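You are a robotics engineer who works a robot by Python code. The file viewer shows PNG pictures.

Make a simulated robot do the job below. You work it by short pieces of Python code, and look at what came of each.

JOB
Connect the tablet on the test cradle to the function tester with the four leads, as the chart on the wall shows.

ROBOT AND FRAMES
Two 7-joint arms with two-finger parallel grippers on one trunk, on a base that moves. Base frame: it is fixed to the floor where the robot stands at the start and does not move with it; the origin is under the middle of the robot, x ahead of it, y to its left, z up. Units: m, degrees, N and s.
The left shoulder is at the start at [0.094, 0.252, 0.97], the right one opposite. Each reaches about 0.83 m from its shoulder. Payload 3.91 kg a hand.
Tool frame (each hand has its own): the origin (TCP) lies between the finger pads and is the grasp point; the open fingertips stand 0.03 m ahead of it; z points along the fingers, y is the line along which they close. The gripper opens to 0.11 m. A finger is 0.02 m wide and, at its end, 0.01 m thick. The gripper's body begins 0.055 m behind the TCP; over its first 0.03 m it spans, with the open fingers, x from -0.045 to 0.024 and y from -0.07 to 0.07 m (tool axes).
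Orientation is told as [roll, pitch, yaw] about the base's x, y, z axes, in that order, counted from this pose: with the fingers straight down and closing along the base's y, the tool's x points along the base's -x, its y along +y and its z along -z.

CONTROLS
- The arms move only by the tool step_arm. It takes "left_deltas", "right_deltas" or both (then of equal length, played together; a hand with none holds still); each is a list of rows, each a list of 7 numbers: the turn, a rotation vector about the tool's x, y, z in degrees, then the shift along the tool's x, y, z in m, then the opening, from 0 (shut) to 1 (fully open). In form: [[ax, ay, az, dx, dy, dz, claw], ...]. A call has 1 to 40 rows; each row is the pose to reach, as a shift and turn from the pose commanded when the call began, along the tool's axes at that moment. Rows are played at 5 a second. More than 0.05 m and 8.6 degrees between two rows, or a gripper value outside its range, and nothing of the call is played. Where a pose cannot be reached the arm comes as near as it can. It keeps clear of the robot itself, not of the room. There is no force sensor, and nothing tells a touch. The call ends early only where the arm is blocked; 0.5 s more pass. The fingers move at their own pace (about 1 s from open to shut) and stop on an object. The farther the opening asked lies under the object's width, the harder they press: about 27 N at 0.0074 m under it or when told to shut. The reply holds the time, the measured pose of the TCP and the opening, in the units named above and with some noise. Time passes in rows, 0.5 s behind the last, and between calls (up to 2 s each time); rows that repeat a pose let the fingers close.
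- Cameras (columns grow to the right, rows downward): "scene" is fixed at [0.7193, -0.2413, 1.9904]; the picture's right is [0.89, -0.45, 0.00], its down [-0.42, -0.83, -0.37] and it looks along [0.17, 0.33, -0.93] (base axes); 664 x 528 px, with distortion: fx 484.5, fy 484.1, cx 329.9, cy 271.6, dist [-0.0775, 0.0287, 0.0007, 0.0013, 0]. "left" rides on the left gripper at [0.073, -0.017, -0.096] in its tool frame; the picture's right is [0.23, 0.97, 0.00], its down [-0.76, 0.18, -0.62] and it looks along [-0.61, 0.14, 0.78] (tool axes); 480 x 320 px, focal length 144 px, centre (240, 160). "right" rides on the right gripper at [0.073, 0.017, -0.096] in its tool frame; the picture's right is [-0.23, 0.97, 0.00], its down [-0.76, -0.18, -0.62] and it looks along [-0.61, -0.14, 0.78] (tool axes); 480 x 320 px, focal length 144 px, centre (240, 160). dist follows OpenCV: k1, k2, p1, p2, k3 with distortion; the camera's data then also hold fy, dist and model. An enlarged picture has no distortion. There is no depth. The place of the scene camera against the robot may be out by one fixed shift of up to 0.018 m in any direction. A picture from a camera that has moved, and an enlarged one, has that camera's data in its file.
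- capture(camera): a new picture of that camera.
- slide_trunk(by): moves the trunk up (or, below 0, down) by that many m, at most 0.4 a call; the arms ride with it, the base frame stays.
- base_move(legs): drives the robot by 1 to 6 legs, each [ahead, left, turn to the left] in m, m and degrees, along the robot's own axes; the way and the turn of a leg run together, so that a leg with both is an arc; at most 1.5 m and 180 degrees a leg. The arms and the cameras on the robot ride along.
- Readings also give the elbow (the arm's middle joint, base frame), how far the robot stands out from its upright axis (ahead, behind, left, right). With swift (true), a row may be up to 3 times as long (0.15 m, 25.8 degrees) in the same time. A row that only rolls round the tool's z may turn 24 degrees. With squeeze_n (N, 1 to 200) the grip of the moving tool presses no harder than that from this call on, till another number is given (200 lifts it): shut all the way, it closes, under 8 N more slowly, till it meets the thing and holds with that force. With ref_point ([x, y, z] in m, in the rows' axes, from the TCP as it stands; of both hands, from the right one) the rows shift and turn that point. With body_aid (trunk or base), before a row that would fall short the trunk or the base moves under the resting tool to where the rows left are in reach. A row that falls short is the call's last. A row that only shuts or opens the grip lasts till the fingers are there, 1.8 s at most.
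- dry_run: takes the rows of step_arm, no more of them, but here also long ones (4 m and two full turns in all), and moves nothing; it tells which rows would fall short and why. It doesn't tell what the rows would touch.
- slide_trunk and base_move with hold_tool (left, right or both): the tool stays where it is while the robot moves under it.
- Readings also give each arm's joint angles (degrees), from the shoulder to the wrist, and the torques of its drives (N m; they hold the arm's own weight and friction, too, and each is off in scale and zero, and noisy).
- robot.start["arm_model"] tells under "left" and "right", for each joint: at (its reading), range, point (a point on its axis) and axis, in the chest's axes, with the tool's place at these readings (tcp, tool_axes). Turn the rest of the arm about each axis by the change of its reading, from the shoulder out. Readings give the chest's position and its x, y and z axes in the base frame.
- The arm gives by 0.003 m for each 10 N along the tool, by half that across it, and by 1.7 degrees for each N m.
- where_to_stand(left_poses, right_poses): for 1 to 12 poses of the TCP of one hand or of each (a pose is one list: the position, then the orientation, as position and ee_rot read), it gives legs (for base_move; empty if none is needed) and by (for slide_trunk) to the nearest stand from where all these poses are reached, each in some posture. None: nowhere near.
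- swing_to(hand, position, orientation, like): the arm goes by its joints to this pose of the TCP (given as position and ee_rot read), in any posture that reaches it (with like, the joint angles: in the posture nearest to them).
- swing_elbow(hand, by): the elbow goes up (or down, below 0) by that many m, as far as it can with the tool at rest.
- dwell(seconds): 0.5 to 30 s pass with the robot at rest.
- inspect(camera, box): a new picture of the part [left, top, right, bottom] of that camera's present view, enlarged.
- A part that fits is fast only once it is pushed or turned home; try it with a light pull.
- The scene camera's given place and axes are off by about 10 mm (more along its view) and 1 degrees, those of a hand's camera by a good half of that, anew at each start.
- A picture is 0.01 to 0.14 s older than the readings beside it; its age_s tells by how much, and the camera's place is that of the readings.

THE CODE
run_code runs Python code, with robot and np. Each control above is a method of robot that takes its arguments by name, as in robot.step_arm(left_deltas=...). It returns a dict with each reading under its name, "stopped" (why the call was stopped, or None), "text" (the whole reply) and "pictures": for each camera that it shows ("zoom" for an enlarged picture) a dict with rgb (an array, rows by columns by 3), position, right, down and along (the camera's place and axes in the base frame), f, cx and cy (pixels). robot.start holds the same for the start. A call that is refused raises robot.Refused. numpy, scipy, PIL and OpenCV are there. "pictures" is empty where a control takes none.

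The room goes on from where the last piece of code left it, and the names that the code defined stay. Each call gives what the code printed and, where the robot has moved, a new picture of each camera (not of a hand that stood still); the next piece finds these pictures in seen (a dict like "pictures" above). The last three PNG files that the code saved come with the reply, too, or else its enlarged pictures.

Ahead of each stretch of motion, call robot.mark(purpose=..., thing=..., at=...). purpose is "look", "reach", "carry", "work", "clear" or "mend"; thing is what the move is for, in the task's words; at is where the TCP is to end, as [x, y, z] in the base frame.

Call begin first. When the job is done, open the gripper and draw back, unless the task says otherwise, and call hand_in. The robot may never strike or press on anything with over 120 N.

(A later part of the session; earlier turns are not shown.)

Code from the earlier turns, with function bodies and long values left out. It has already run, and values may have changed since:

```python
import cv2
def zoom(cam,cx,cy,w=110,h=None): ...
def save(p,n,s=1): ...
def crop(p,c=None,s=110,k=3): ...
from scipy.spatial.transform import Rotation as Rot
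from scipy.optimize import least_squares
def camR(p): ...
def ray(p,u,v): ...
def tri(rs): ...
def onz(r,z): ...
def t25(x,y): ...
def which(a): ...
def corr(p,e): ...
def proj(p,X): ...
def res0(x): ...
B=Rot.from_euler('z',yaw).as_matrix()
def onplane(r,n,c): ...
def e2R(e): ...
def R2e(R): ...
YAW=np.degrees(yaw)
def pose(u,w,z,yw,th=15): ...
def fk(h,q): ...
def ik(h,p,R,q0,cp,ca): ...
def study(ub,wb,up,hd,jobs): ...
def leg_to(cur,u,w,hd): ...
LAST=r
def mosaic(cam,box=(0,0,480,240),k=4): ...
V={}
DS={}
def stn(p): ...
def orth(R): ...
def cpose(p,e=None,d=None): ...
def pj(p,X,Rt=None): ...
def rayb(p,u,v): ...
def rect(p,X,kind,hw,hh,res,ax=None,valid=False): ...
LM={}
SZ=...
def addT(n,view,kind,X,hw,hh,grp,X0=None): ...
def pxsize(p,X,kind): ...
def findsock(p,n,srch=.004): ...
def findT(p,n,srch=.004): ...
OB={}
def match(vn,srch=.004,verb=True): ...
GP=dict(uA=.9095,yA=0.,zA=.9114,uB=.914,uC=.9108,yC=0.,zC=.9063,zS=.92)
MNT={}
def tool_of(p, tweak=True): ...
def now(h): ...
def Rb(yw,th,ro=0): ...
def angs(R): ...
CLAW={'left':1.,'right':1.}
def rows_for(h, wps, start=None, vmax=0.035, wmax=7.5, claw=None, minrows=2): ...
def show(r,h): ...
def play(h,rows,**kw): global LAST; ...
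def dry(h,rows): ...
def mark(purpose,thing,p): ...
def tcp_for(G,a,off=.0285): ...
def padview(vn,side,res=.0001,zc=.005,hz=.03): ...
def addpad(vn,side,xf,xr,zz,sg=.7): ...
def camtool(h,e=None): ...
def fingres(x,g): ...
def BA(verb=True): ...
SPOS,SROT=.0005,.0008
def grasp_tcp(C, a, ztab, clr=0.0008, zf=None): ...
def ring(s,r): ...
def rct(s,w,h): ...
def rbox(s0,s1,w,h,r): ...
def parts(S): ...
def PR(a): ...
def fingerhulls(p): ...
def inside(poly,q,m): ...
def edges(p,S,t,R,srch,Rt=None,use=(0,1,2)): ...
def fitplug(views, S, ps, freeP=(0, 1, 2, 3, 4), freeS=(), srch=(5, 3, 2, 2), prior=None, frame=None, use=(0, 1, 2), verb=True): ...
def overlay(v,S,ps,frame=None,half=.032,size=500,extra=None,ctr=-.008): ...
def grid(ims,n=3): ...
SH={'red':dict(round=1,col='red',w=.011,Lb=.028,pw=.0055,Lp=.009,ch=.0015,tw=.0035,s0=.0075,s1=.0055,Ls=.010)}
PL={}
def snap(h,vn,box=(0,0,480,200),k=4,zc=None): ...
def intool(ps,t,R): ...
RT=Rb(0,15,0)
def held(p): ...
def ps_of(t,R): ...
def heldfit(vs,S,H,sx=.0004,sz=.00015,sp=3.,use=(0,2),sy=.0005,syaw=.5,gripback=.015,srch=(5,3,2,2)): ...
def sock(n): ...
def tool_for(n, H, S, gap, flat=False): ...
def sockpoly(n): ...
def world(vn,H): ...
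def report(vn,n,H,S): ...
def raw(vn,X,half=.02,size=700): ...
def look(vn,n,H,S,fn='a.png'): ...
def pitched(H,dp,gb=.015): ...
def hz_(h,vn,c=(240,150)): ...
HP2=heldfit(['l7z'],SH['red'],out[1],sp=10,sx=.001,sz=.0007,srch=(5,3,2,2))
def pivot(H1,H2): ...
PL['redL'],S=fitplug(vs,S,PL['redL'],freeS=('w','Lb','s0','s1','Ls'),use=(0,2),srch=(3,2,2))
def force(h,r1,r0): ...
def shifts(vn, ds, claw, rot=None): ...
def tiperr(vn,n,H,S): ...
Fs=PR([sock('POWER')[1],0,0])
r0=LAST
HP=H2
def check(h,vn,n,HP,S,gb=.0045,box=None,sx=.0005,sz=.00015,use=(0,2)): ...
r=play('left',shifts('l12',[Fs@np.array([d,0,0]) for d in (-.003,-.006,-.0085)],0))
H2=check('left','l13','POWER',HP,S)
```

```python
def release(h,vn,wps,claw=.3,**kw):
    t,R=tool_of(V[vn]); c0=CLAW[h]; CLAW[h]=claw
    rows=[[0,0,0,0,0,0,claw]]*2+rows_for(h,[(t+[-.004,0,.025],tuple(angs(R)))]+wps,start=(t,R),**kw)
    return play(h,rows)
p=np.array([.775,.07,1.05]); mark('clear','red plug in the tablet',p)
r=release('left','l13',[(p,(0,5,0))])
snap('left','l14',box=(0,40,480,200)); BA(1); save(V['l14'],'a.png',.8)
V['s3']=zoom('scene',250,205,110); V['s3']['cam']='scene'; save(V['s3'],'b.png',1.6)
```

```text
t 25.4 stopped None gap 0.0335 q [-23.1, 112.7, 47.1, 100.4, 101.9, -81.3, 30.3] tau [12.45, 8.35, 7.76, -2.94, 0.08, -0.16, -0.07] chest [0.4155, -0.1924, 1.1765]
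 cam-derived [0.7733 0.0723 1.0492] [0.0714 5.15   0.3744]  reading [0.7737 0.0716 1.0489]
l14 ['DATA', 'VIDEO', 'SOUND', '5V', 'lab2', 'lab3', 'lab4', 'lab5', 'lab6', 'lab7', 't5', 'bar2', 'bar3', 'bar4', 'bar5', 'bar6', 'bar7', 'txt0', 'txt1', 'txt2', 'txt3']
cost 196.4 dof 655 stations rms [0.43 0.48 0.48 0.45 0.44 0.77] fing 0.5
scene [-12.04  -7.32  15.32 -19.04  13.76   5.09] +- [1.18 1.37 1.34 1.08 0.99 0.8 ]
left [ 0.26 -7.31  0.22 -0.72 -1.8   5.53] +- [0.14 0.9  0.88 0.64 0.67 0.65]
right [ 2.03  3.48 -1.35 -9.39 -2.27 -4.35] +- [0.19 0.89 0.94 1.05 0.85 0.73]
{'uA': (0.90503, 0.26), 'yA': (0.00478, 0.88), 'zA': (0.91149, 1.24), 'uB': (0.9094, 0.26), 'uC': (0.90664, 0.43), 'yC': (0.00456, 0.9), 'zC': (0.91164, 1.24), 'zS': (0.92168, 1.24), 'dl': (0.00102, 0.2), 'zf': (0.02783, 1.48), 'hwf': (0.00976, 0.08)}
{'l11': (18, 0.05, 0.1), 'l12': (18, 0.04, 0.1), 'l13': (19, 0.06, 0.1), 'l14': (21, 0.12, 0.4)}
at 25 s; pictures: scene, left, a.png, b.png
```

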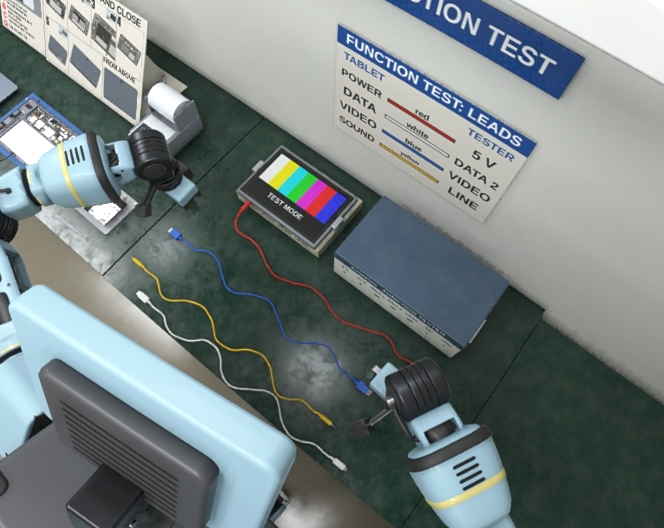

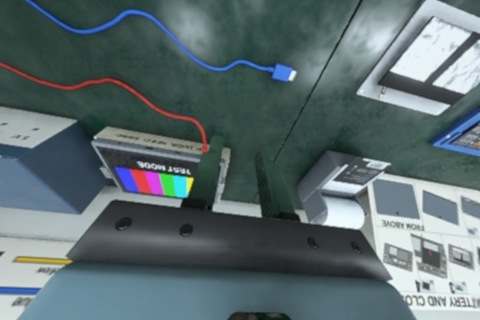

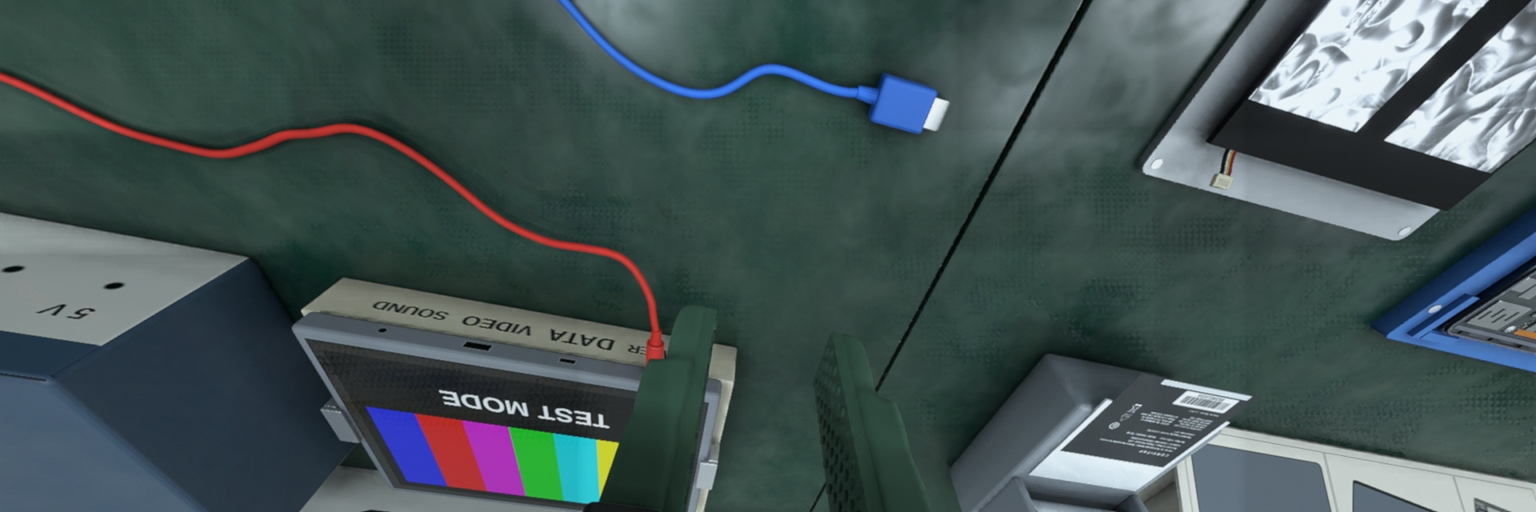

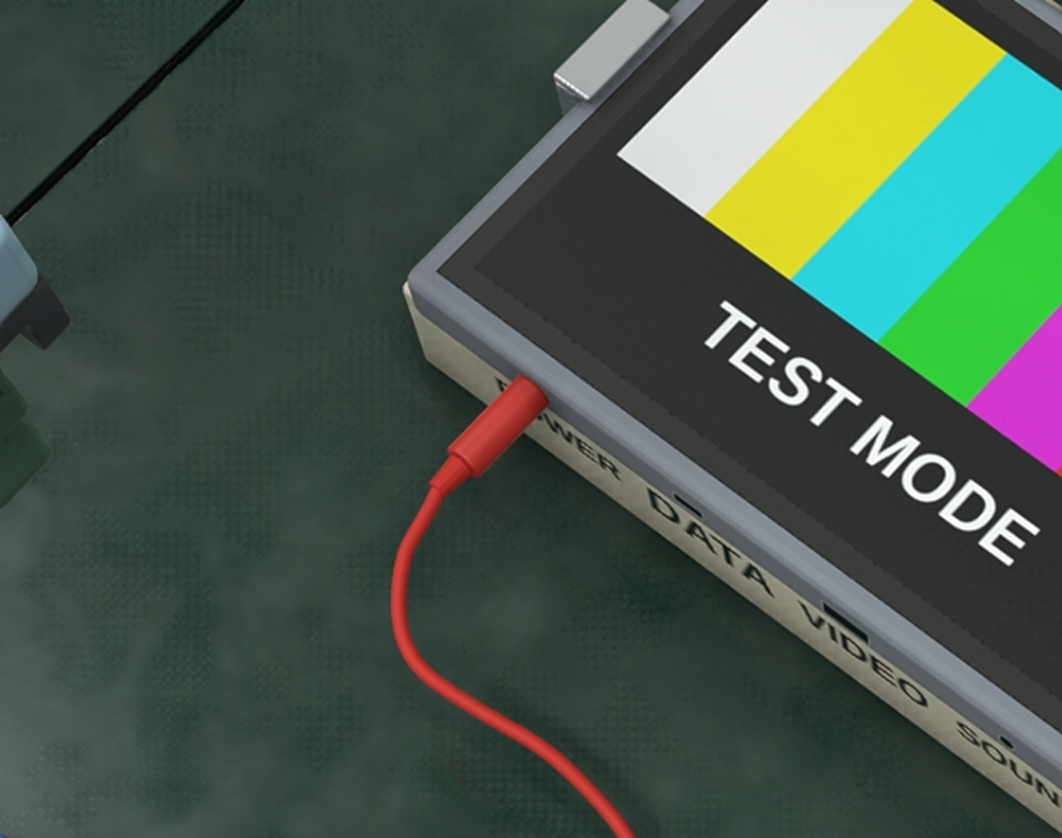

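```python
snap('right','r2',box=(120,40,480,200)); V['r2']['gap']=.11; BA(0)
save(V['r2'],'a.png',1)
S=SH['red']
PL['redR'],_=fitplug(['redR','r1'],S,[.841,-.593,.8672,-90,0,0],use=(0,2),srch=(8,5,3,2))
PL['redR'],_=fitplug(['r2'],S,PL['redR']+[0,.002,0,0,0,0],freeP=(0,1,3),use=(0,2),srch=(12,8,5,3,2))
save(overlay('r2',S,PL['redR']),'b.png')
ZT=PL['redL'][2]-.0055; print(ZT)
for th in (5,2):
    a=(-90,th,0); g=grasp_tcp(PL['redR'][:3]+[0,.015,0],a,ZT)
    dry('right',rows_for('right',[(g+[0,0,.04],a),(g,a),(tcp_for([.897,-.278,.9116],(0,th,0),.024),(0,th,0))],vmax=.045,wmax=12))
```

```text
r2 ['VIDEO', 'SOUND', '5V', 'TVIDEO', 'MIC', 'LINE', 'lab4', 'lab5', 'lab6', 'lab7', 't5', 'tV', 'tM', 'tL', 'bar4', 'bar5', 'bar6', 'bar7', 'txt2', 'txt3']
pose [  0.8414  -0.5931   0.8673 -89.9429  -0.4134   0.    ] sd [0.2  0.11 0.63 0.5  1.6 ] {} {'redR': (121, 0.06), 'r1': (63, 0.11)}
pose [  0.8434  -0.5725   0.8673 -85.0453  -0.4134   0.    ] sd [0.22 0.27 0.58] {} {'r2': (63, 0.13)}
0.8618018690643089
19 rows: right hand would fall short: row 18, 19 (row 18: the arm would meet the robot's body; short by 0.024 m and 8.0 degrees; no clear posture reaches the last pose from here; it does with the base 0.1 m ahead and 0.0 to the left; it does with the tool turned by [28.0, -11.0, 2.0] degrees about the base axes; with body_aid the robot looks for a place from which the rows are in reach)
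19 rows: right hand would fall short: row 17, 18, 19 (row 17: the arm would meet the robot's body; short by 0.011 m and 4.0 degrees; no clear posture reaches the last pose from here; it does with the base 0.1 m ahead and 0.0 to the left; it does with the tool turned by [28.0, -11.0, 1.0] degrees about the base axes; with body_aid the robot looks for a place from which the rows are in reach)
at 25 s; pictures: scene, a.png, b.png
```

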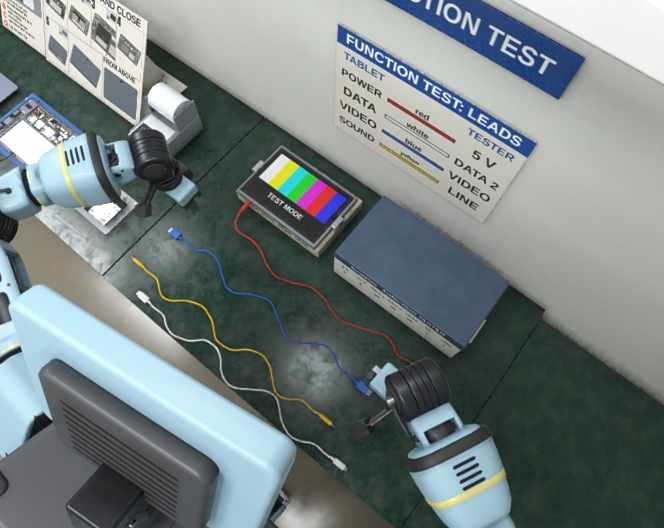

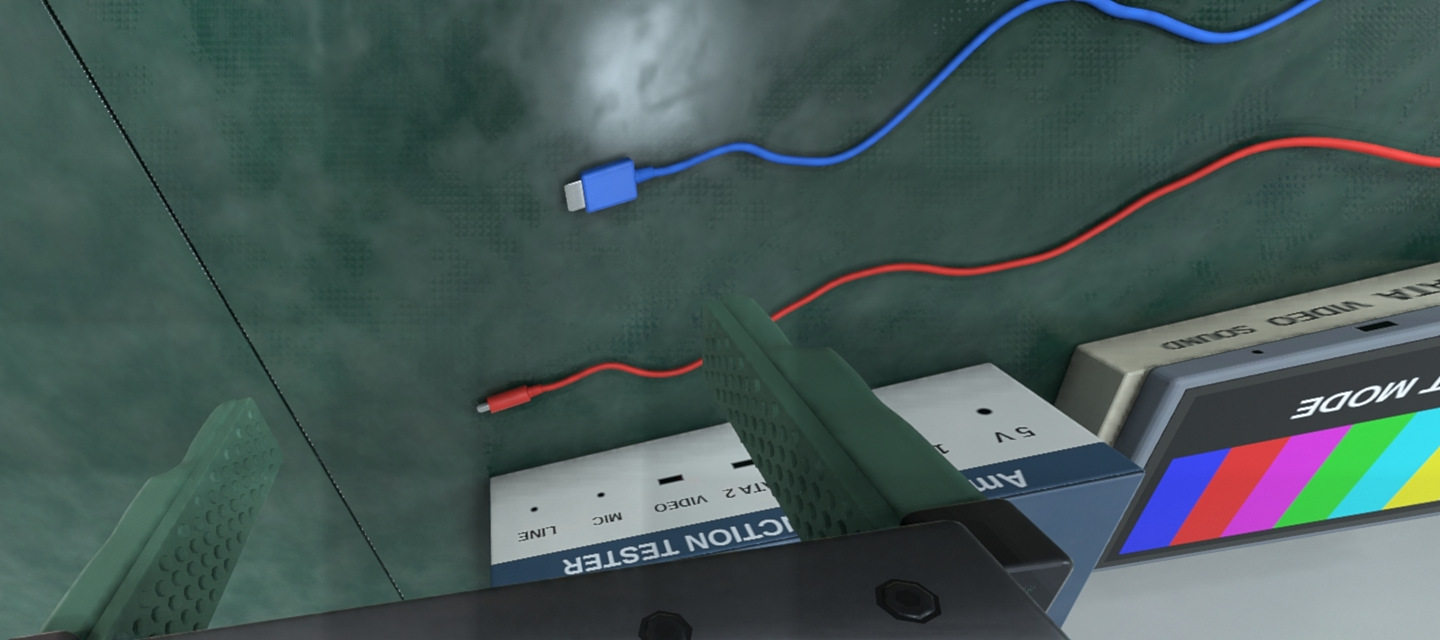

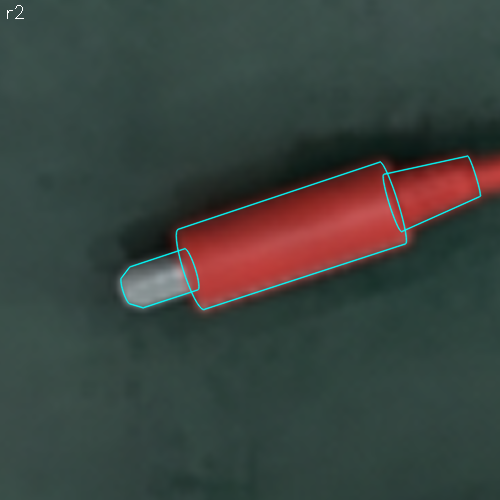

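```python
def curbase():
    x,y,h=LAST['robot x, y, heading']; return B.T@np.array([x,y,0]),h-YAW
def test(h,items,d):
    # items: (grip point,(yaw,tilt,roll)); d=(du,dw,dheading) of the base
    c,_=curbase(); Rz=Rot.from_euler('z',-d[2],degrees=True); wps=[]
    for G,a in items: wps.append((c+Rz.apply(tcp_for(G,a,.024)-c-[d[0],d[1],0]),(a[0]-d[2],a[1],a[2])))
    rows=rows_for(h,wps,start=ST[h],vmax=.06,wmax=16); return robot.dry_run(**{h+'_deltas':rows})['text'][:170]+' /%d'%len(rows)
ST={h:now(h) for h in MNT}
zs=.9116; zg=.867
jobs={'red':('right',[([.843,-.557,zg],(-85,4,0)),([.90,-.277,zs],(0,3,0))]),
'blueL':('left',[([.73,.13,zg],(90,10,0)),([.90,-.085,zs],(0,10,0))]),
'yelL':('left',[([.616,.15,zg],(90,4,0)),([.90,-.139,zs],(0,3,0))]),
'blueR':('right',[([.729,-.45,zg],(-90,10,0)),([.90,-.465,zs],(0,10,0))]),
'yelR':('right',[([.62,-.42,zg],(-90,4,0)),([.90,-.559,zs],(0,3,0))])}
print(curbase())
for d in [(.04,0,0),(.06,0,0),(.05,.02,0),(.04,0,4),(.08,0,0)]:
    print('==',d)
    for n,(h,it) in jobs.items(): print(n,test(h,it,d))
```

```text
(array([ 0.2662, -0.3434,  0.    ]), np.float64(-3.321773225684673))
== (0.04, 0, 0)
red every row is in reach /13
blueL every row is in reach /13
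yelL every row is in reach /14
blueR every row is in reach /13
yelR every row is in reach /13
== (0.06, 0, 0)
red every row is in reach /13
blueL every row is in reach /13
yelL every row is in reach /14
blueR every row is in reach /13
yelR every row is in reach /13
== (0.05, 0.02, 0)
red every row is in reach /13
blueL every row is in reach /13
yelL every row is in reach /15
blueR every row is in reach /13
yelR every row is in reach /13
== (0.04, 0, 4)
red every row is in reach /13
blueL every row is in reach /13
yelL every row is in reach /14
blueR every row is in reach /13
yelR every row is in reach /13
== (0.08, 0, 0)
red every row is in reach /13
blueL every row is in reach /13
yelL every row is in reach /15
blueR every row is in reach /13
yelR every row is in reach /13
at 25 s; pictures: scene
```

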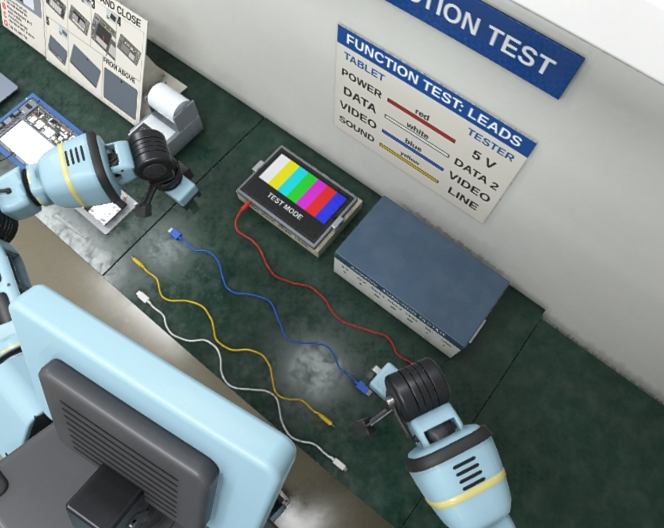

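```python
def tooltri(vn,uv,n,c):
    p=V[vn]; R,t=camtool(p['cam']); d=R@np.array([(uv[0]-p['cx'])/p['f'],(uv[1]-p['cy'])/p['f'],1]); return onplane((t,d),np.array(n,float),c)
for n,vn,uv in [('r rail low','r1',(1150,545)),('r rail top','r1',(1281,686)),('r rail low other','r1',(385,657)),('l rail low','l3',(362,639)),('l rail low other','l3',(1155,735))]:
    print(n,tooltri(vn,np.array(uv)/.8,[1,0,0],.024),tooltri(vn,np.array(uv)/.8,[0,0,1],-.055))
# blue housing from the scene picture of the left hand (s1): its near edge
t,R=tool_of(V['l6'])
for n,uv,z in [('housing top edge',(250,395),-.115),('rail low front',(533,292),-.055),('rail low rear',(325,558),-.055)]:
    p=V['s1']; ps=world('l6z',HP2)
print(tool_of(V['l14']))
V['s4']=zoom('scene',180,190,110); V['s4']['cam']='scene'
t,R=tool_of(V['l14']); im=cv2.resize(V['s4']['rgb'],None,fx=2,fy=2,interpolation=cv2.INTER_CUBIC)
for z,c in((-.055,(255,0,0)),(-.085,(255,255,0)),(-.115,(255,0,255))):
    P=np.array([[-.024,-.06,z],[.024,-.06,z],[.024,.06,z],[-.024,.06,z]]); cv2.polylines(im,[np.round(pj(V['s4'],t+P@R.T)*2).astype(np.int32)],True,c,1)
save(im,'a.png')
```

```text
r rail low [ 0.024   0.054  -0.0594] [ 0.0189  0.0579 -0.055 ]
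r rail top [ 0.024   0.054  -0.0774] [-0.0237  0.0902 -0.055 ]
r rail low other [ 0.024  -0.0523 -0.0592] [ 0.0192 -0.0597 -0.055 ]
l rail low [ 0.024  -0.054  -0.0587] [ 0.0179 -0.0581 -0.055 ]
l rail low other [ 0.024   0.0537 -0.0586] [ 0.0181  0.0616 -0.055 ]
(array([0.7738, 0.072 , 1.0491]), array([[-0.9959, -0.0014,  0.0899],
       [-0.0008,  1.    ,  0.0069],
       [-0.09  ,  0.0068, -0.9959]]))
at 25 s; pictures: a.png
```

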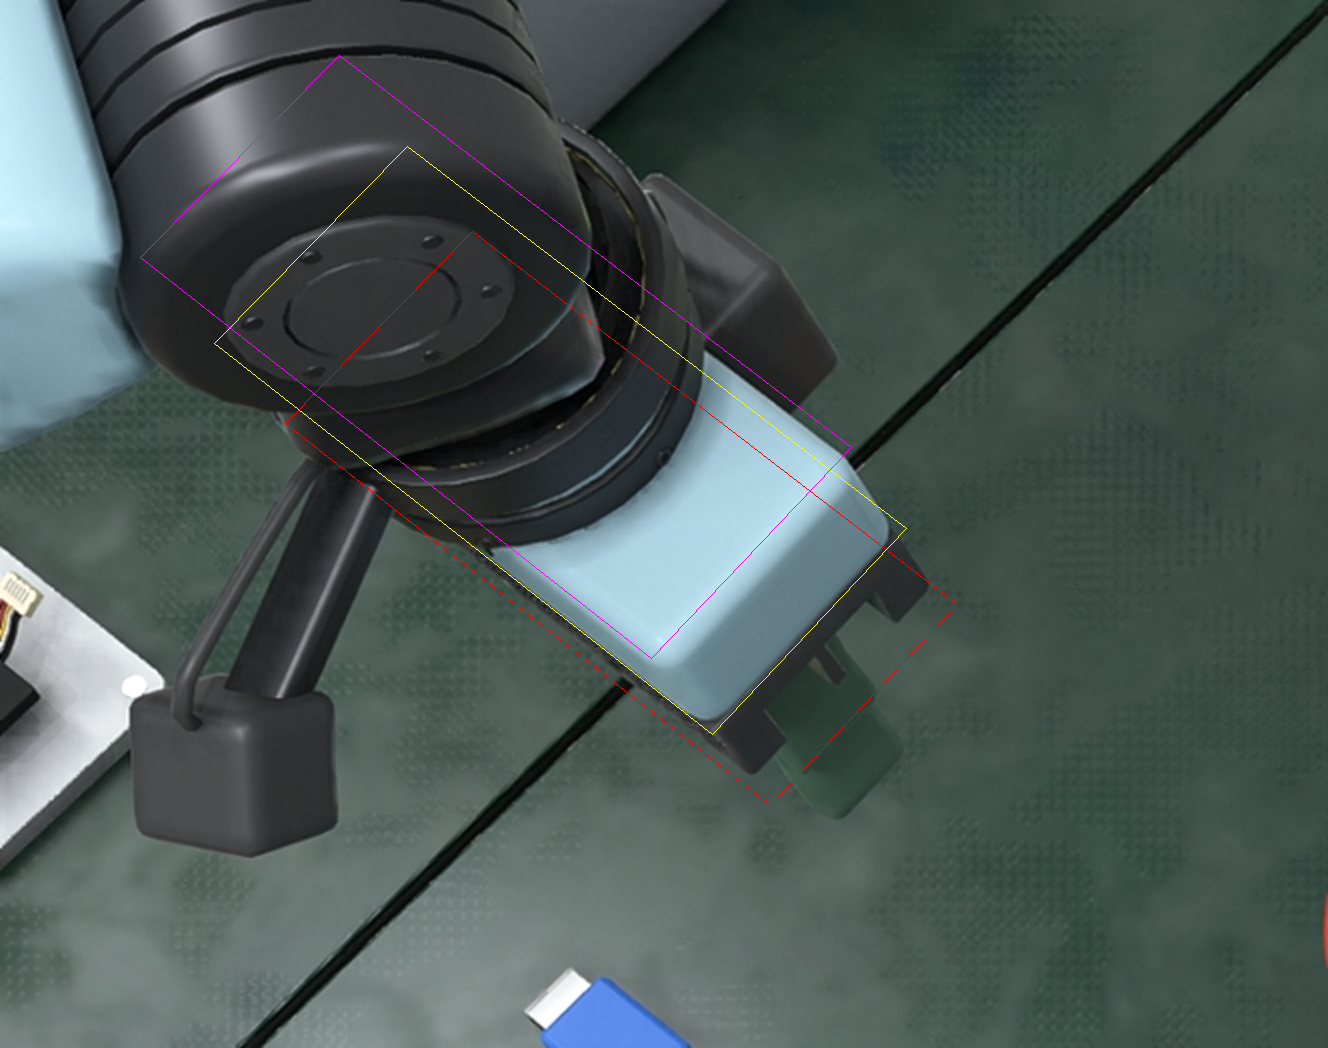

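```python
a=(-88,4,2.5); C=PL['redR'][:3]-PR(PL['redR'][3:])[:,0]*.015; g=grasp_tcp(C,a,ZT,.001)
mark('reach','red lead, tester end',g)
r=robot.base_move(legs=[[.06,0,0]],hold_tool='left'); LAST=r; print(r['text'])
if not r['stopped']:
    r=play('right',rows_for('right',[(np.array([.812,-.55,1.0]),(-45,3,1))],claw=(.55,0,1)))
    snap('right','r3',box=(120,0,480,215)); BA(1); save(V['r3'],'a.png',1)
```

```text
time: 27.5
left_position: [0.6791, 0.3772, 1.0492]
left_ee_rot: [0.2, -4.6, 23.9]
left_finger_gap: 0.0335
left_joint angles: [-15.5, 101.9, 45.5, 112.7, 97.9, -87.8, 34.5]
left_joint torques: [10.29, 9.64, 7.57, -1.7, -0.03, -0.08, -0.08]
left_elbow: [0.358, 0.3966, 1.2238]
right_position: [0.9208, -0.1888, 1.1138]
right_ee_rot: [-0.1, 0.0, 20.4]
right_finger_gap: 0.11
right_joint angles: [138.9, 40.0, -98.2, 107.7, -69.2, 92.1, -113.3]
right_joint torques: [16.15, -2.66, 7.49, -2.45, -0.06, 0.13, -0.03]
right_elbow: [0.8801, -0.4944, 1.2823]
trunk travel left (down, up): [-0.429, 0.085]
robot x, y, heading: [0.4385, -0.1852, 20.4]
stands out: [0.501, 0.28, 0.645, 0.51]
chest position: [0.4722, -0.1714, 1.1768]
chest axes: [[0.8594, 0.3184, -0.4001], [-0.3474, 0.9377, 0.0], [0.3752, 0.139, 0.9165]]
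t 29.8 stopped None gap 0.0609 q [129.5, 37.3, -107.5, 104.0, -82.6, 79.7, -74.1] tau [17.39, -2.06, 7.84, -1.19, -0.22, 0.1, -0.04] chest [0.4714, -0.1708, 1.1767]
 cam-derived [ 0.8142 -0.5519  0.9986] [-44.9785   3.108    0.7959]  reading [ 0.8149 -0.5486  0.9989]
r3 ['D2', 'TVIDEO', 'MIC', 'tD2', 'tV', 'tM']
cost 267.9 dof 707 stations rms [0.44 0.56 0.48 0.46 0.44 0.73] fing 0.5
scene [-11.89  -7.38  14.99 -19.02  13.75   4.52] +- [1.12 1.32 1.26 1.05 0.94 0.64]
left [ 0.21 -7.36  0.14 -0.81 -1.4   5.12] +- [0.13 0.88 0.87 0.63 0.59 0.54]
right [ 2.03  3.37 -1.58 -9.74 -2.42 -4.42] +- [0.18 0.87 0.92 0.9  0.73 0.59]
{'uA': (0.90507, 0.24), 'yA': (0.00534, 0.72), 'zA': (0.9115, 1.22), 'uB': (0.90946, 0.25), 'uC': (0.9069, 0.34), 'yC': (0.00522, 0.72), 'zC': (0.91165, 1.22), 'zS': (0.9217, 1.22), 'dl': (0.00111, 0.18), 'zf': (0.02794, 1.44), 'hwf': (0.00977, 0.08)}
{'l13': (19, 0.06, 0.1), 'l14': (21, 0.12, 0.4), 'r2': (20, 0.05, 0.1), 'r3': (6, 0.84, 1.6)}
at 30 s; pictures: scene, right, a.png
```

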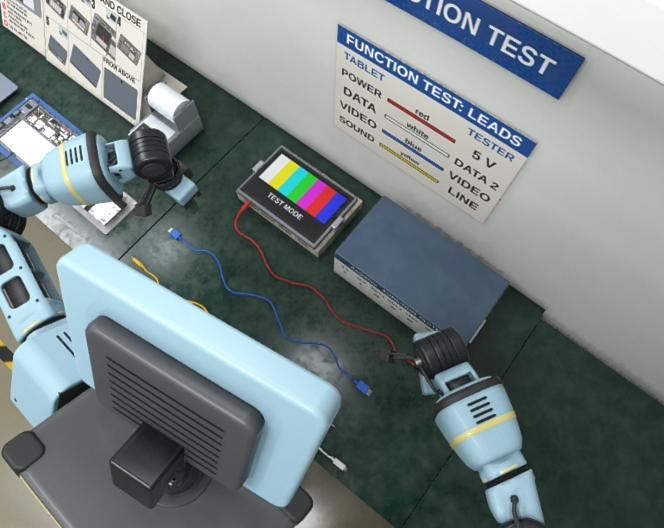

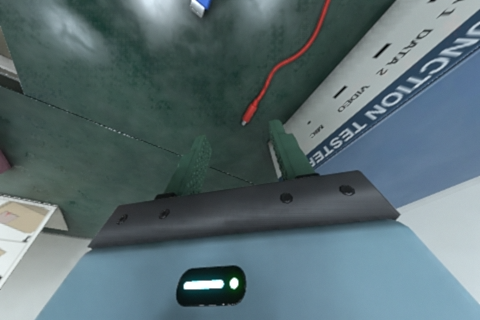

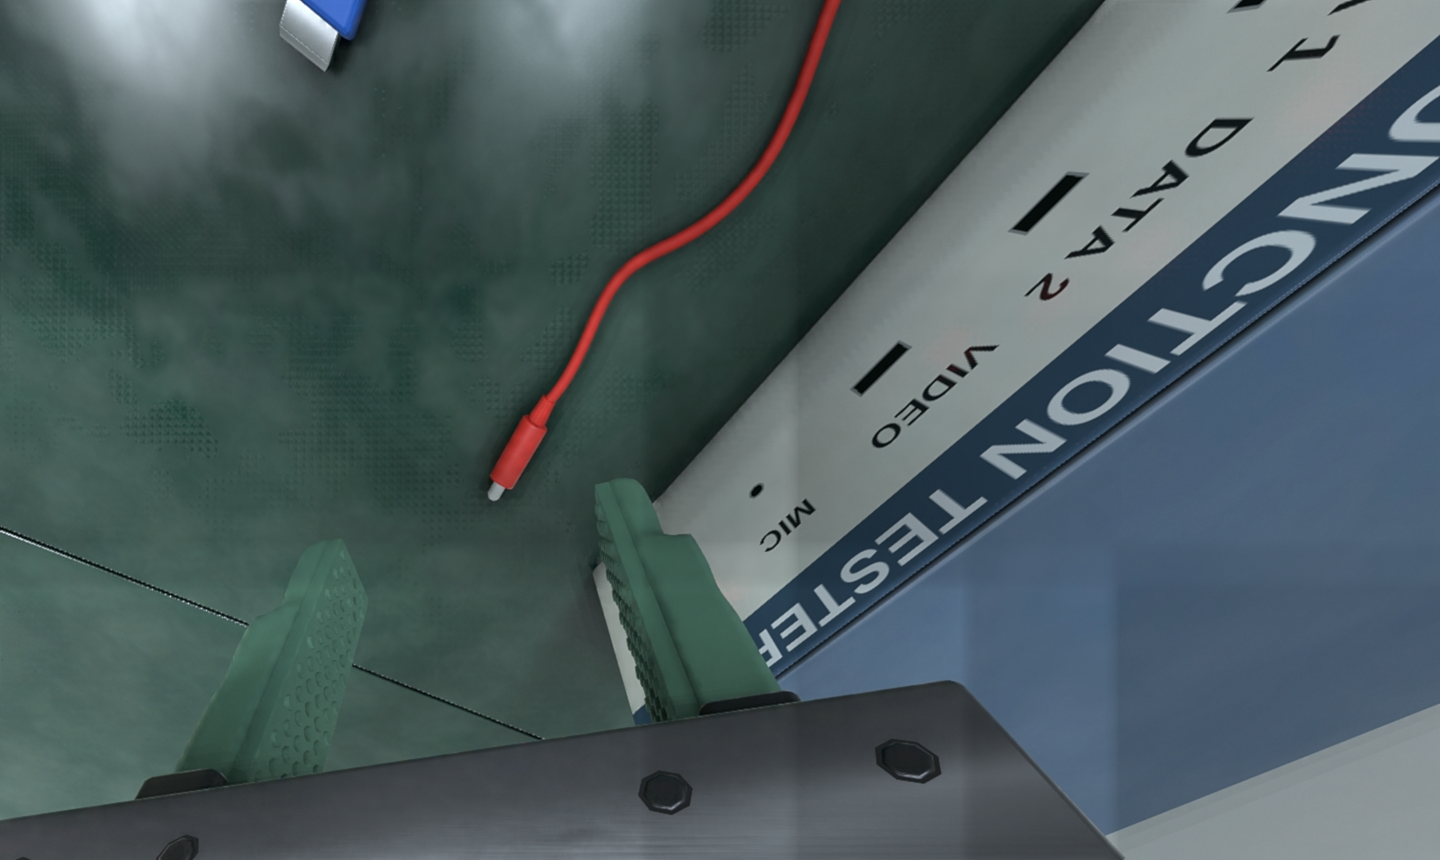

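```python
BA(0)
print({n:np.round(pj(V['r3'],LM[n]['X'])-uv,2) for n,uv in OB['r3'].items()},DS[stn(V['r3'])])
save(np.vstack([rect(V[n],[.907,-.42,.945],'face',.19,.045,.00027) for n in ['l1','r2','r3','s_t2']]),'b.png')
```

```text
{'D2': array([-0.03,  0.09]), 'TVIDEO': array([-0.08, -0.1 ]), 'MIC': array([-0.01, -0.09]), 'tD2': array([ 0.02, -0.06]), 'tV': array([ 0.1 , -0.03]), 'tM': array([-0.  ,  0.03])} [ 0.     -0.0014 -0.0006  0.0007  0.0001 -0.0004]
at 30 s; pictures: b.png
```

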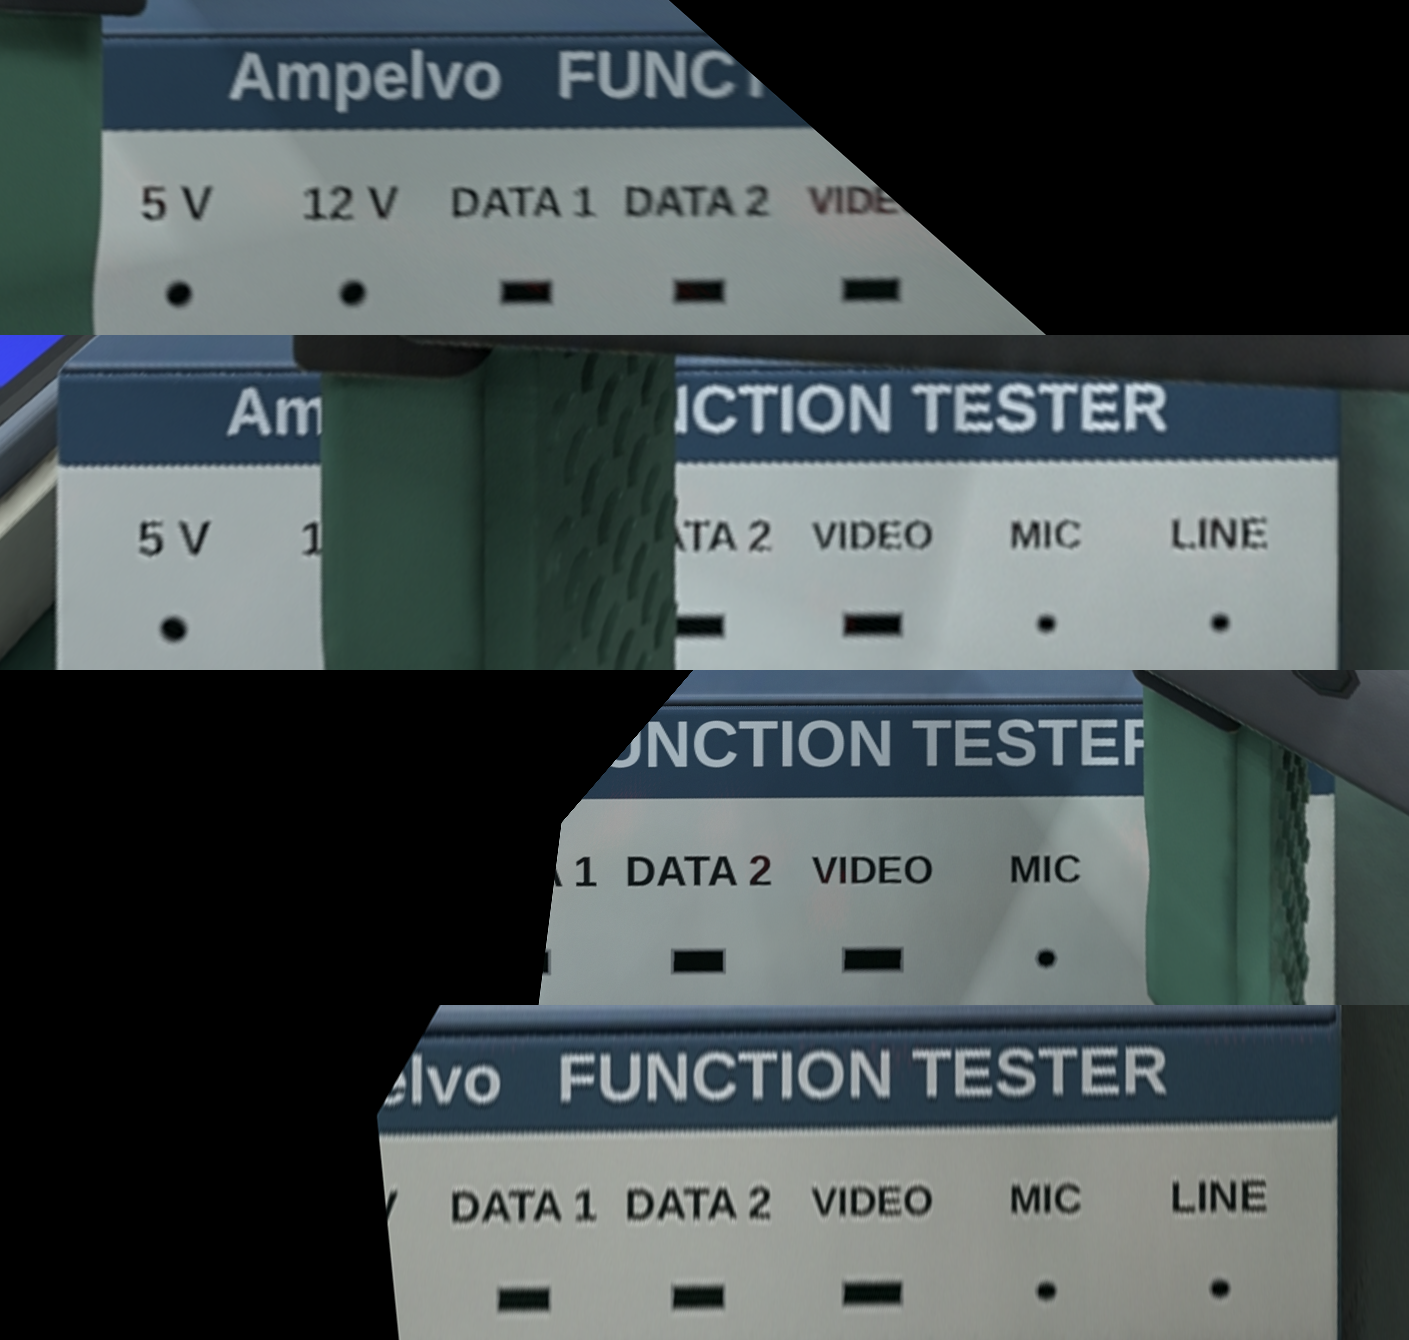

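```python
def onface(w,z): return np.array([GP['uC']-GP['yC']*(w+.42)+.0002,w,z])
for i,(view,x) in enumerate([('l1',275),('l1',365),('l1',455),('l1',610),('r3',715),('r3',830),('r3',965),('r3',1065),('r2',1120)]):
    addT('st%d'%i,view,'face',onface(-.42-(x-704)*.00027,.945-(75-167)*.00027),.014,.009,'C')
for vn in ['l1','r1','r2','r3','s_t1','s_t2','l14']: match(vn,.002,False)
def pnp(vn):
    p=V[vn]; o=OB[vn]
    if len(o)<3 or p['cam']=='scene': return
    X=np.array([LM[n]['X'] for n in o]); uv=np.array(list(o.values()))
    s=least_squares(lambda d:np.r_[((pj(p,X,cpose(p,None,d))-uv)/.3).ravel(),d/([SPOS]*3+[SROT]*3)],np.zeros(6),x_scale=.001); DS[stn(p)]=s.x
def snap(h,vn,box=(0,0,480,200),k=4,zc=None):
    V[vn]=mosaic(h,box,k); V[vn]['gap']=LAST[h+'_finger_gap']; match(vn,.004,False); pnp(vn); match(vn,.002,False); pnp(vn); print(vn,len(OB[vn]),'landmarks',[n for n in OB[vn] if n in SZ])
    if zc is not None: V[vn+'z']=zoom(h,*zc,80); V[vn+'z'].update(cam=h,gap=V[vn]['gap'])
V['r3']['gap']=.0609
BA(1)
PL['redR'],_=fitplug(['r2','r3'],S,PL['redR'],use=(0,2),srch=(5,3,2))
a=(-88,4,2.5); C=PL['redR'][:3]-PR(PL['redR'][3:])[:,0]*.015; g=grasp_tcp(C,a,ZT,.001); print(g)
r=play('right',rows_for('right',[(g-Rb(*a)[:,2]*.03,a)],start=tool_of(V['r3']),claw=(.23,0,.8)))
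snap('right','r4',box=(120,0,480,215),zc=(240,132)); BA(1); save(V['r4'],'a.png',1)
```

```text
cost 228.6 dof 749 stations rms [0.45 0.59 0.49 0.47 0.45 0.75] fing 0.5
scene [-13.03  -6.33  14.91 -18.09  14.78   4.08] +- [0.97 1.11 1.25 0.85 0.82 0.62]
left [ 0.2  -7.46  0.18 -1.14 -1.32  4.89] +- [0.13 0.88 0.87 0.61 0.58 0.54]
right [  1.98   3.22  -1.52 -10.27  -2.2   -4.51] +- [0.17 0.87 0.92 0.82 0.71 0.58]
{'uA': (0.90512, 0.24), 'yA': (0.00553, 0.71), 'zA': (0.91146, 1.22), 'uB': (0.90951, 0.24), 'uC': (0.90701, 0.33), 'yC': (0.00532, 0.7), 'zC': (0.9116, 1.22), 'zS': (0.92168, 1.22), 'dl': (0.00111, 0.18), 'zf': (0.02804, 1.43), 'hwf': (0.00977, 0.08)}
{'l13': (19, 0.06, 0.1), 'l14': (21, 0.12, 0.4), 'r2': (25, 0.05, 0.1), 'r3': (10, 0.06, 0.1)}
pose [  0.8433  -0.5727   0.8681 -85.5115   0.6667   0.    ] sd [0.22 0.17 0.58 0.58 1.64] {} {'r2': (64, 0.12), 'r3': (113, 0.21)}
[ 0.8411 -0.5562  0.8914]
t 31.8 stopped None gap 0.0249 q [124.1, 32.5, -113.6, 96.9, -87.5, 73.1, -32.5] tau [18.58, -1.16, 7.94, -0.96, -0.24, 0.06, -0.07] chest [0.4727, -0.1711, 1.1757]
 cam-derived [ 0.839  -0.5535  0.9224] [-88.0132   3.7607   2.4242]  reading [ 0.8388 -0.552   0.923 ]
r4 6 landmarks ['MIC', 'LINE']
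cost 234.4 dof 761 stations rms [0.49 0.57 0.49 0.46 0.44 0.72] fing 0.7
scene [-12.87  -6.75  14.17 -18.27  14.77   3.75] +- [0.95 1.07 1.2  0.82 0.81 0.55]
left [ 0.15 -7.18 -0.06 -1.13 -1.04  4.66] +- [0.12 0.85 0.86 0.61 0.55 0.5 ]
right [  1.92   3.51  -1.82 -10.28  -2.06  -4.59] +- [0.16 0.84 0.91 0.76 0.67 0.57]
{'uA': (0.90524, 0.22), 'yA': (0.0059, 0.66), 'zA': (0.91176, 1.2), 'uB': (0.90964, 0.22), 'uC': (0.90727, 0.26), 'yC': (0.00569, 0.63), 'zC': (0.91188, 1.2), 'zS': (0.92198, 1.19), 'dl': (0.00108, 0.17), 'zf': (0.02757, 1.38), 'hwf': (0.00976, 0.08)}
{'l14': (21, 0.12, 0.4), 'r2': (25, 0.05, 0.1), 'r3': (10, 0.06, 0.1), 'r4': (6, 0.08, 0.1)}
at 32 s; pictures: scene, right, a.png
```

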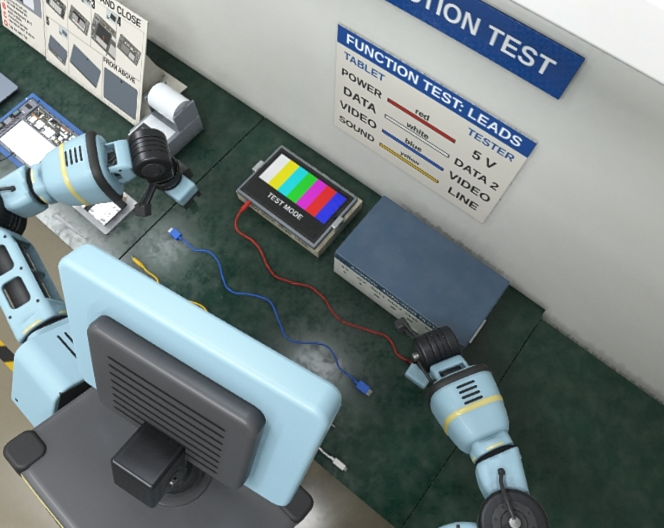

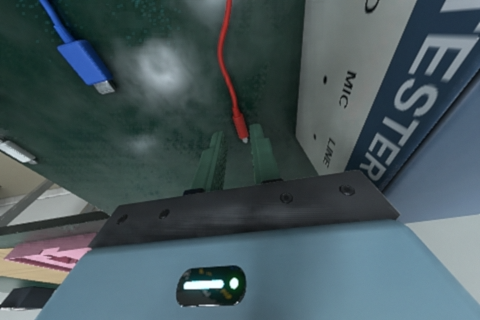

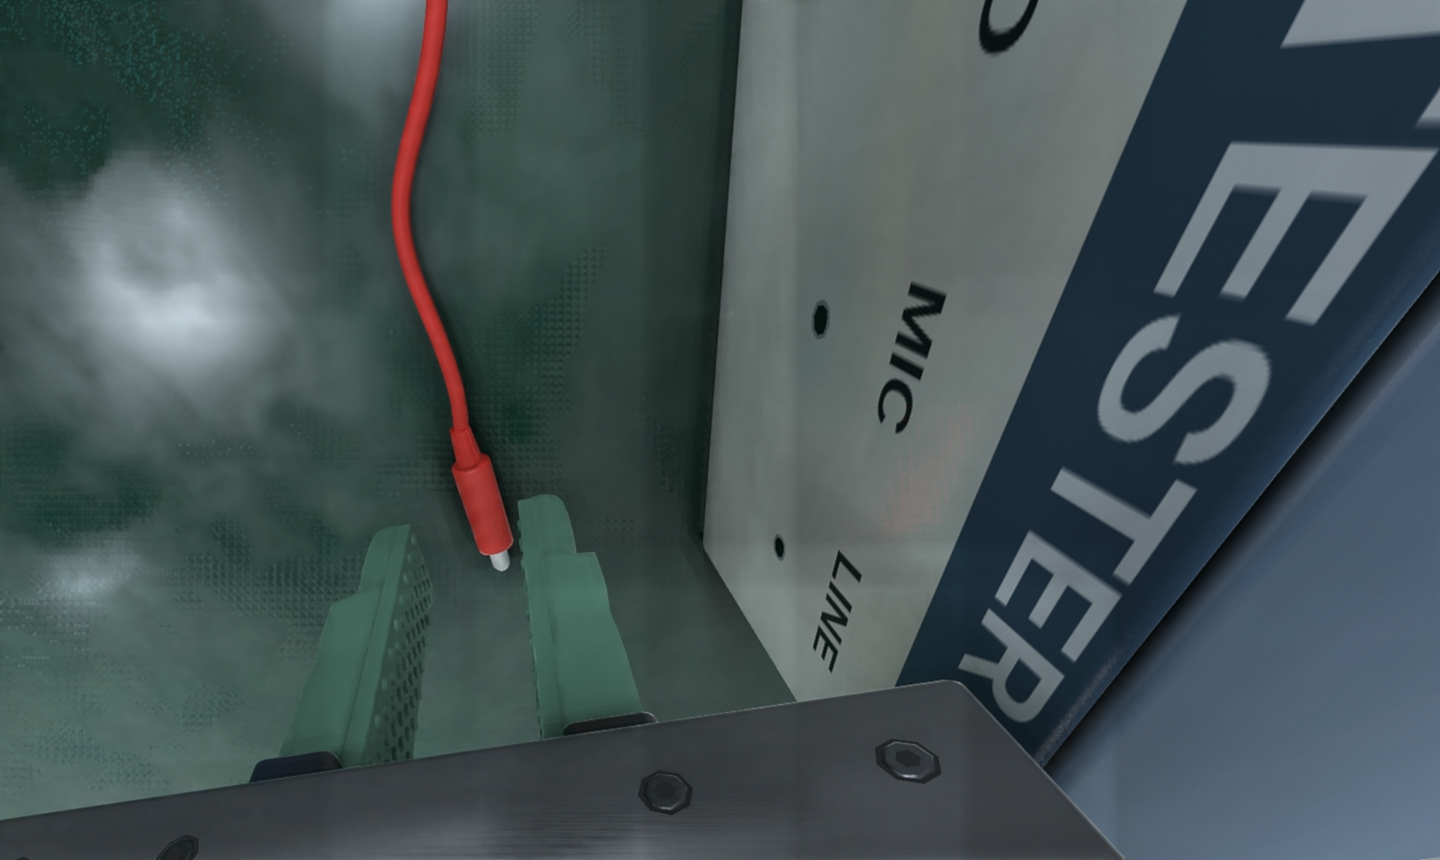

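```python
def ZTf(): return (GP['zA']+GP['zC'])/2-.05
def onbench(S): return lambda q:[(q[2]-ZTf()-(S['w'] if S['round'] else S['h'])/2-.0001)/.0002,q[4]/.4]
PL['redR'],_=fitplug(['r2','r3','r4z'],S,PL['redR'],use=(0,2),srch=(5,3,2))
PL['redR'],_=fitplug(['r2','r3','r4z'],S,PL['redR'],use=(0,2),srch=(3,2),prior=onbench(S)); print(ZTf())
a=(-87,4,2.5); C=PL['redR'][:3]-PR(PL['redR'][3:])[:,0]*.0155; g=grasp_tcp(C,a,ZTf(),.0011); print(g)
r=play('right',rows_for('right',[(g,a)],start=tool_of(V['r4']),vmax=.012))
snap('right','r5',box=(180,0,480,215),zc=(240,150)); BA(0)
t,R=tool_of(V['r5']); print(t,angs(R))
PL['redR'],_=fitplug(['r2','r3','r4z','r5z'],S,PL['redR'],use=(0,2),srch=(3,2),prior=onbench(S))
a_,b_=intool(PL['redR'],t,R); H0=ps_of(RT@a_,RT@b_); print('before closing',H0,'in tool',a_)
save(overlay('r5z',S,PL['redR'],size=700),'a.png')
```

```text
pose [  0.8438  -0.573    0.8681 -85.3923   0.9037   0.    ] sd [0.04 0.07 0.15 0.09 0.4 ] {} {'r2': (64, 0.15), 'r3': (113, 0.21), 'r4z': (219, 0.33)}
pose [  0.8438  -0.5731   0.8677 -85.4179   0.1385   0.    ] sd [0.04 0.07 0.11 0.09 0.27] {} {'r2': (63, 0.15), 'r3': (111, 0.26), 'r4z': (218, 0.43)}
0.8618206676486436
[ 0.8414 -0.5561  0.8911]
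t 33.2 stopped None gap 0.0249 q [120.8, 31.7, -114.8, 95.2, -90.4, 70.7, -33.4] tau [18.74, -0.53, 7.54, -0.54, -0.16, 0.01, -0.08] chest [0.4727, -0.171, 1.1757]
 cam-derived [ 0.8401 -0.5552  0.8911] [-86.9298   4.3849   2.6362]  reading [ 0.8418 -0.5543  0.8917]
r5 3 landmarks ['MIC', 'LINE']
[ 0.8411 -0.5554  0.8913] [-86.9245   4.3743   2.6493]
pose [  0.8435  -0.5729   0.8674 -85.3567   0.1975   0.    ] sd [0.03 0.06 0.09 0.07 0.24] {} {'r2': (63, 0.15), 'r3': (111, 0.24), 'r4z': (218, 0.62), 'r5z': (204, 0.33)}
before closing [ 0.0217  0.0003 -0.0203  1.6034 10.7466 -2.944 ] in tool [-0.0157  0.0003  0.0252]
at 33 s; pictures: scene, right, a.png
```

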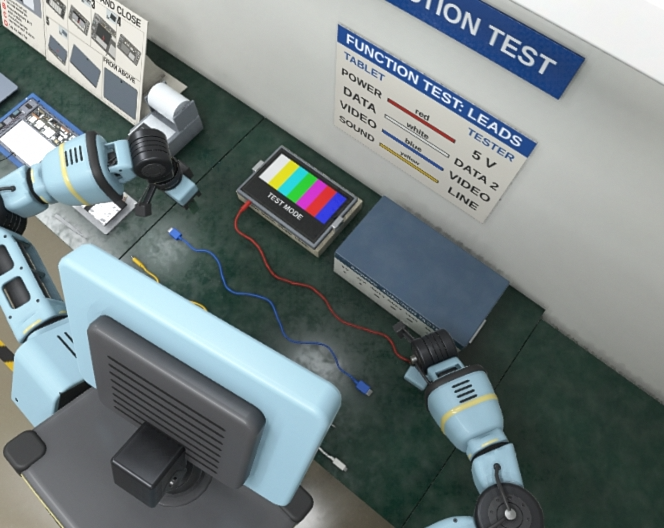

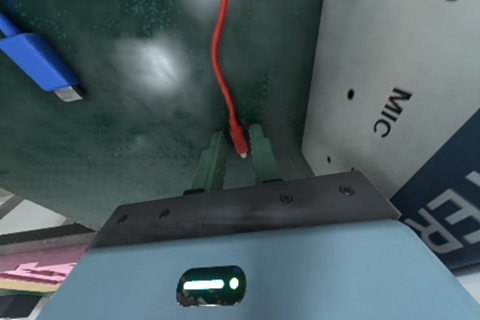

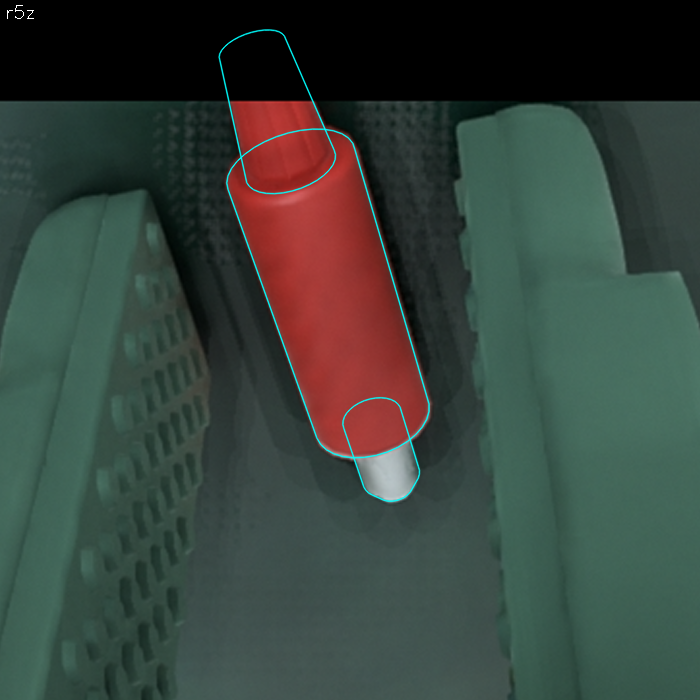

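```python
ZC={'left':(240,148),'right':(240,140)}
hz_('right','r5y',ZC['right'])
H0=heldfit(['r5y'],S,H0,sx=.0002,sz=.0002,sy=.001,sp=.5,syaw=2)
r=play('right',[[0,0,0,0,0,0,0.]])
hz_('right','r6z',ZC['right'])
H=H0.copy(); H[1]=0; H[3]=0
HP=heldfit(['r6z'],S,H,sx=.0002,sz=.0002,sy=.001,sp=3)
save(grid([overlay(v,S,q,held,size=700,half=.028,ctr=-.014) for v,q in(('r5y',H0),('r6z',HP))],2),'a.png')
```

```text
pose [ 0.0214  0.0004 -0.0201  1.5058 10.8535 -2.944 ] sd [0.12 0.04 0.11 0.09 0.32] {} {'r5y': (250, 0.31)}
t 33.8 stopped None gap 0.0097 q [120.8, 31.7, -114.8, 95.2, -90.4, 70.6, -33.4] tau [19.07, -1.56, 7.93, -0.85, -0.17, 0.17, -0.04] chest [0.4727, -0.1711, 1.1757]
 cam-derived [ 0.8401 -0.5553  0.891 ] [-86.9353   4.3755   2.6341]  reading [ 0.8418 -0.5545  0.8916]
pose [ 0.0214 -0.     -0.0201  0.1574 10.7944 -2.944 ] sd [0.13 0.08 0.15 0.17 0.49] {} {'r6z': (81, 0.13)}
at 34 s; pictures: scene, right, a.png
```

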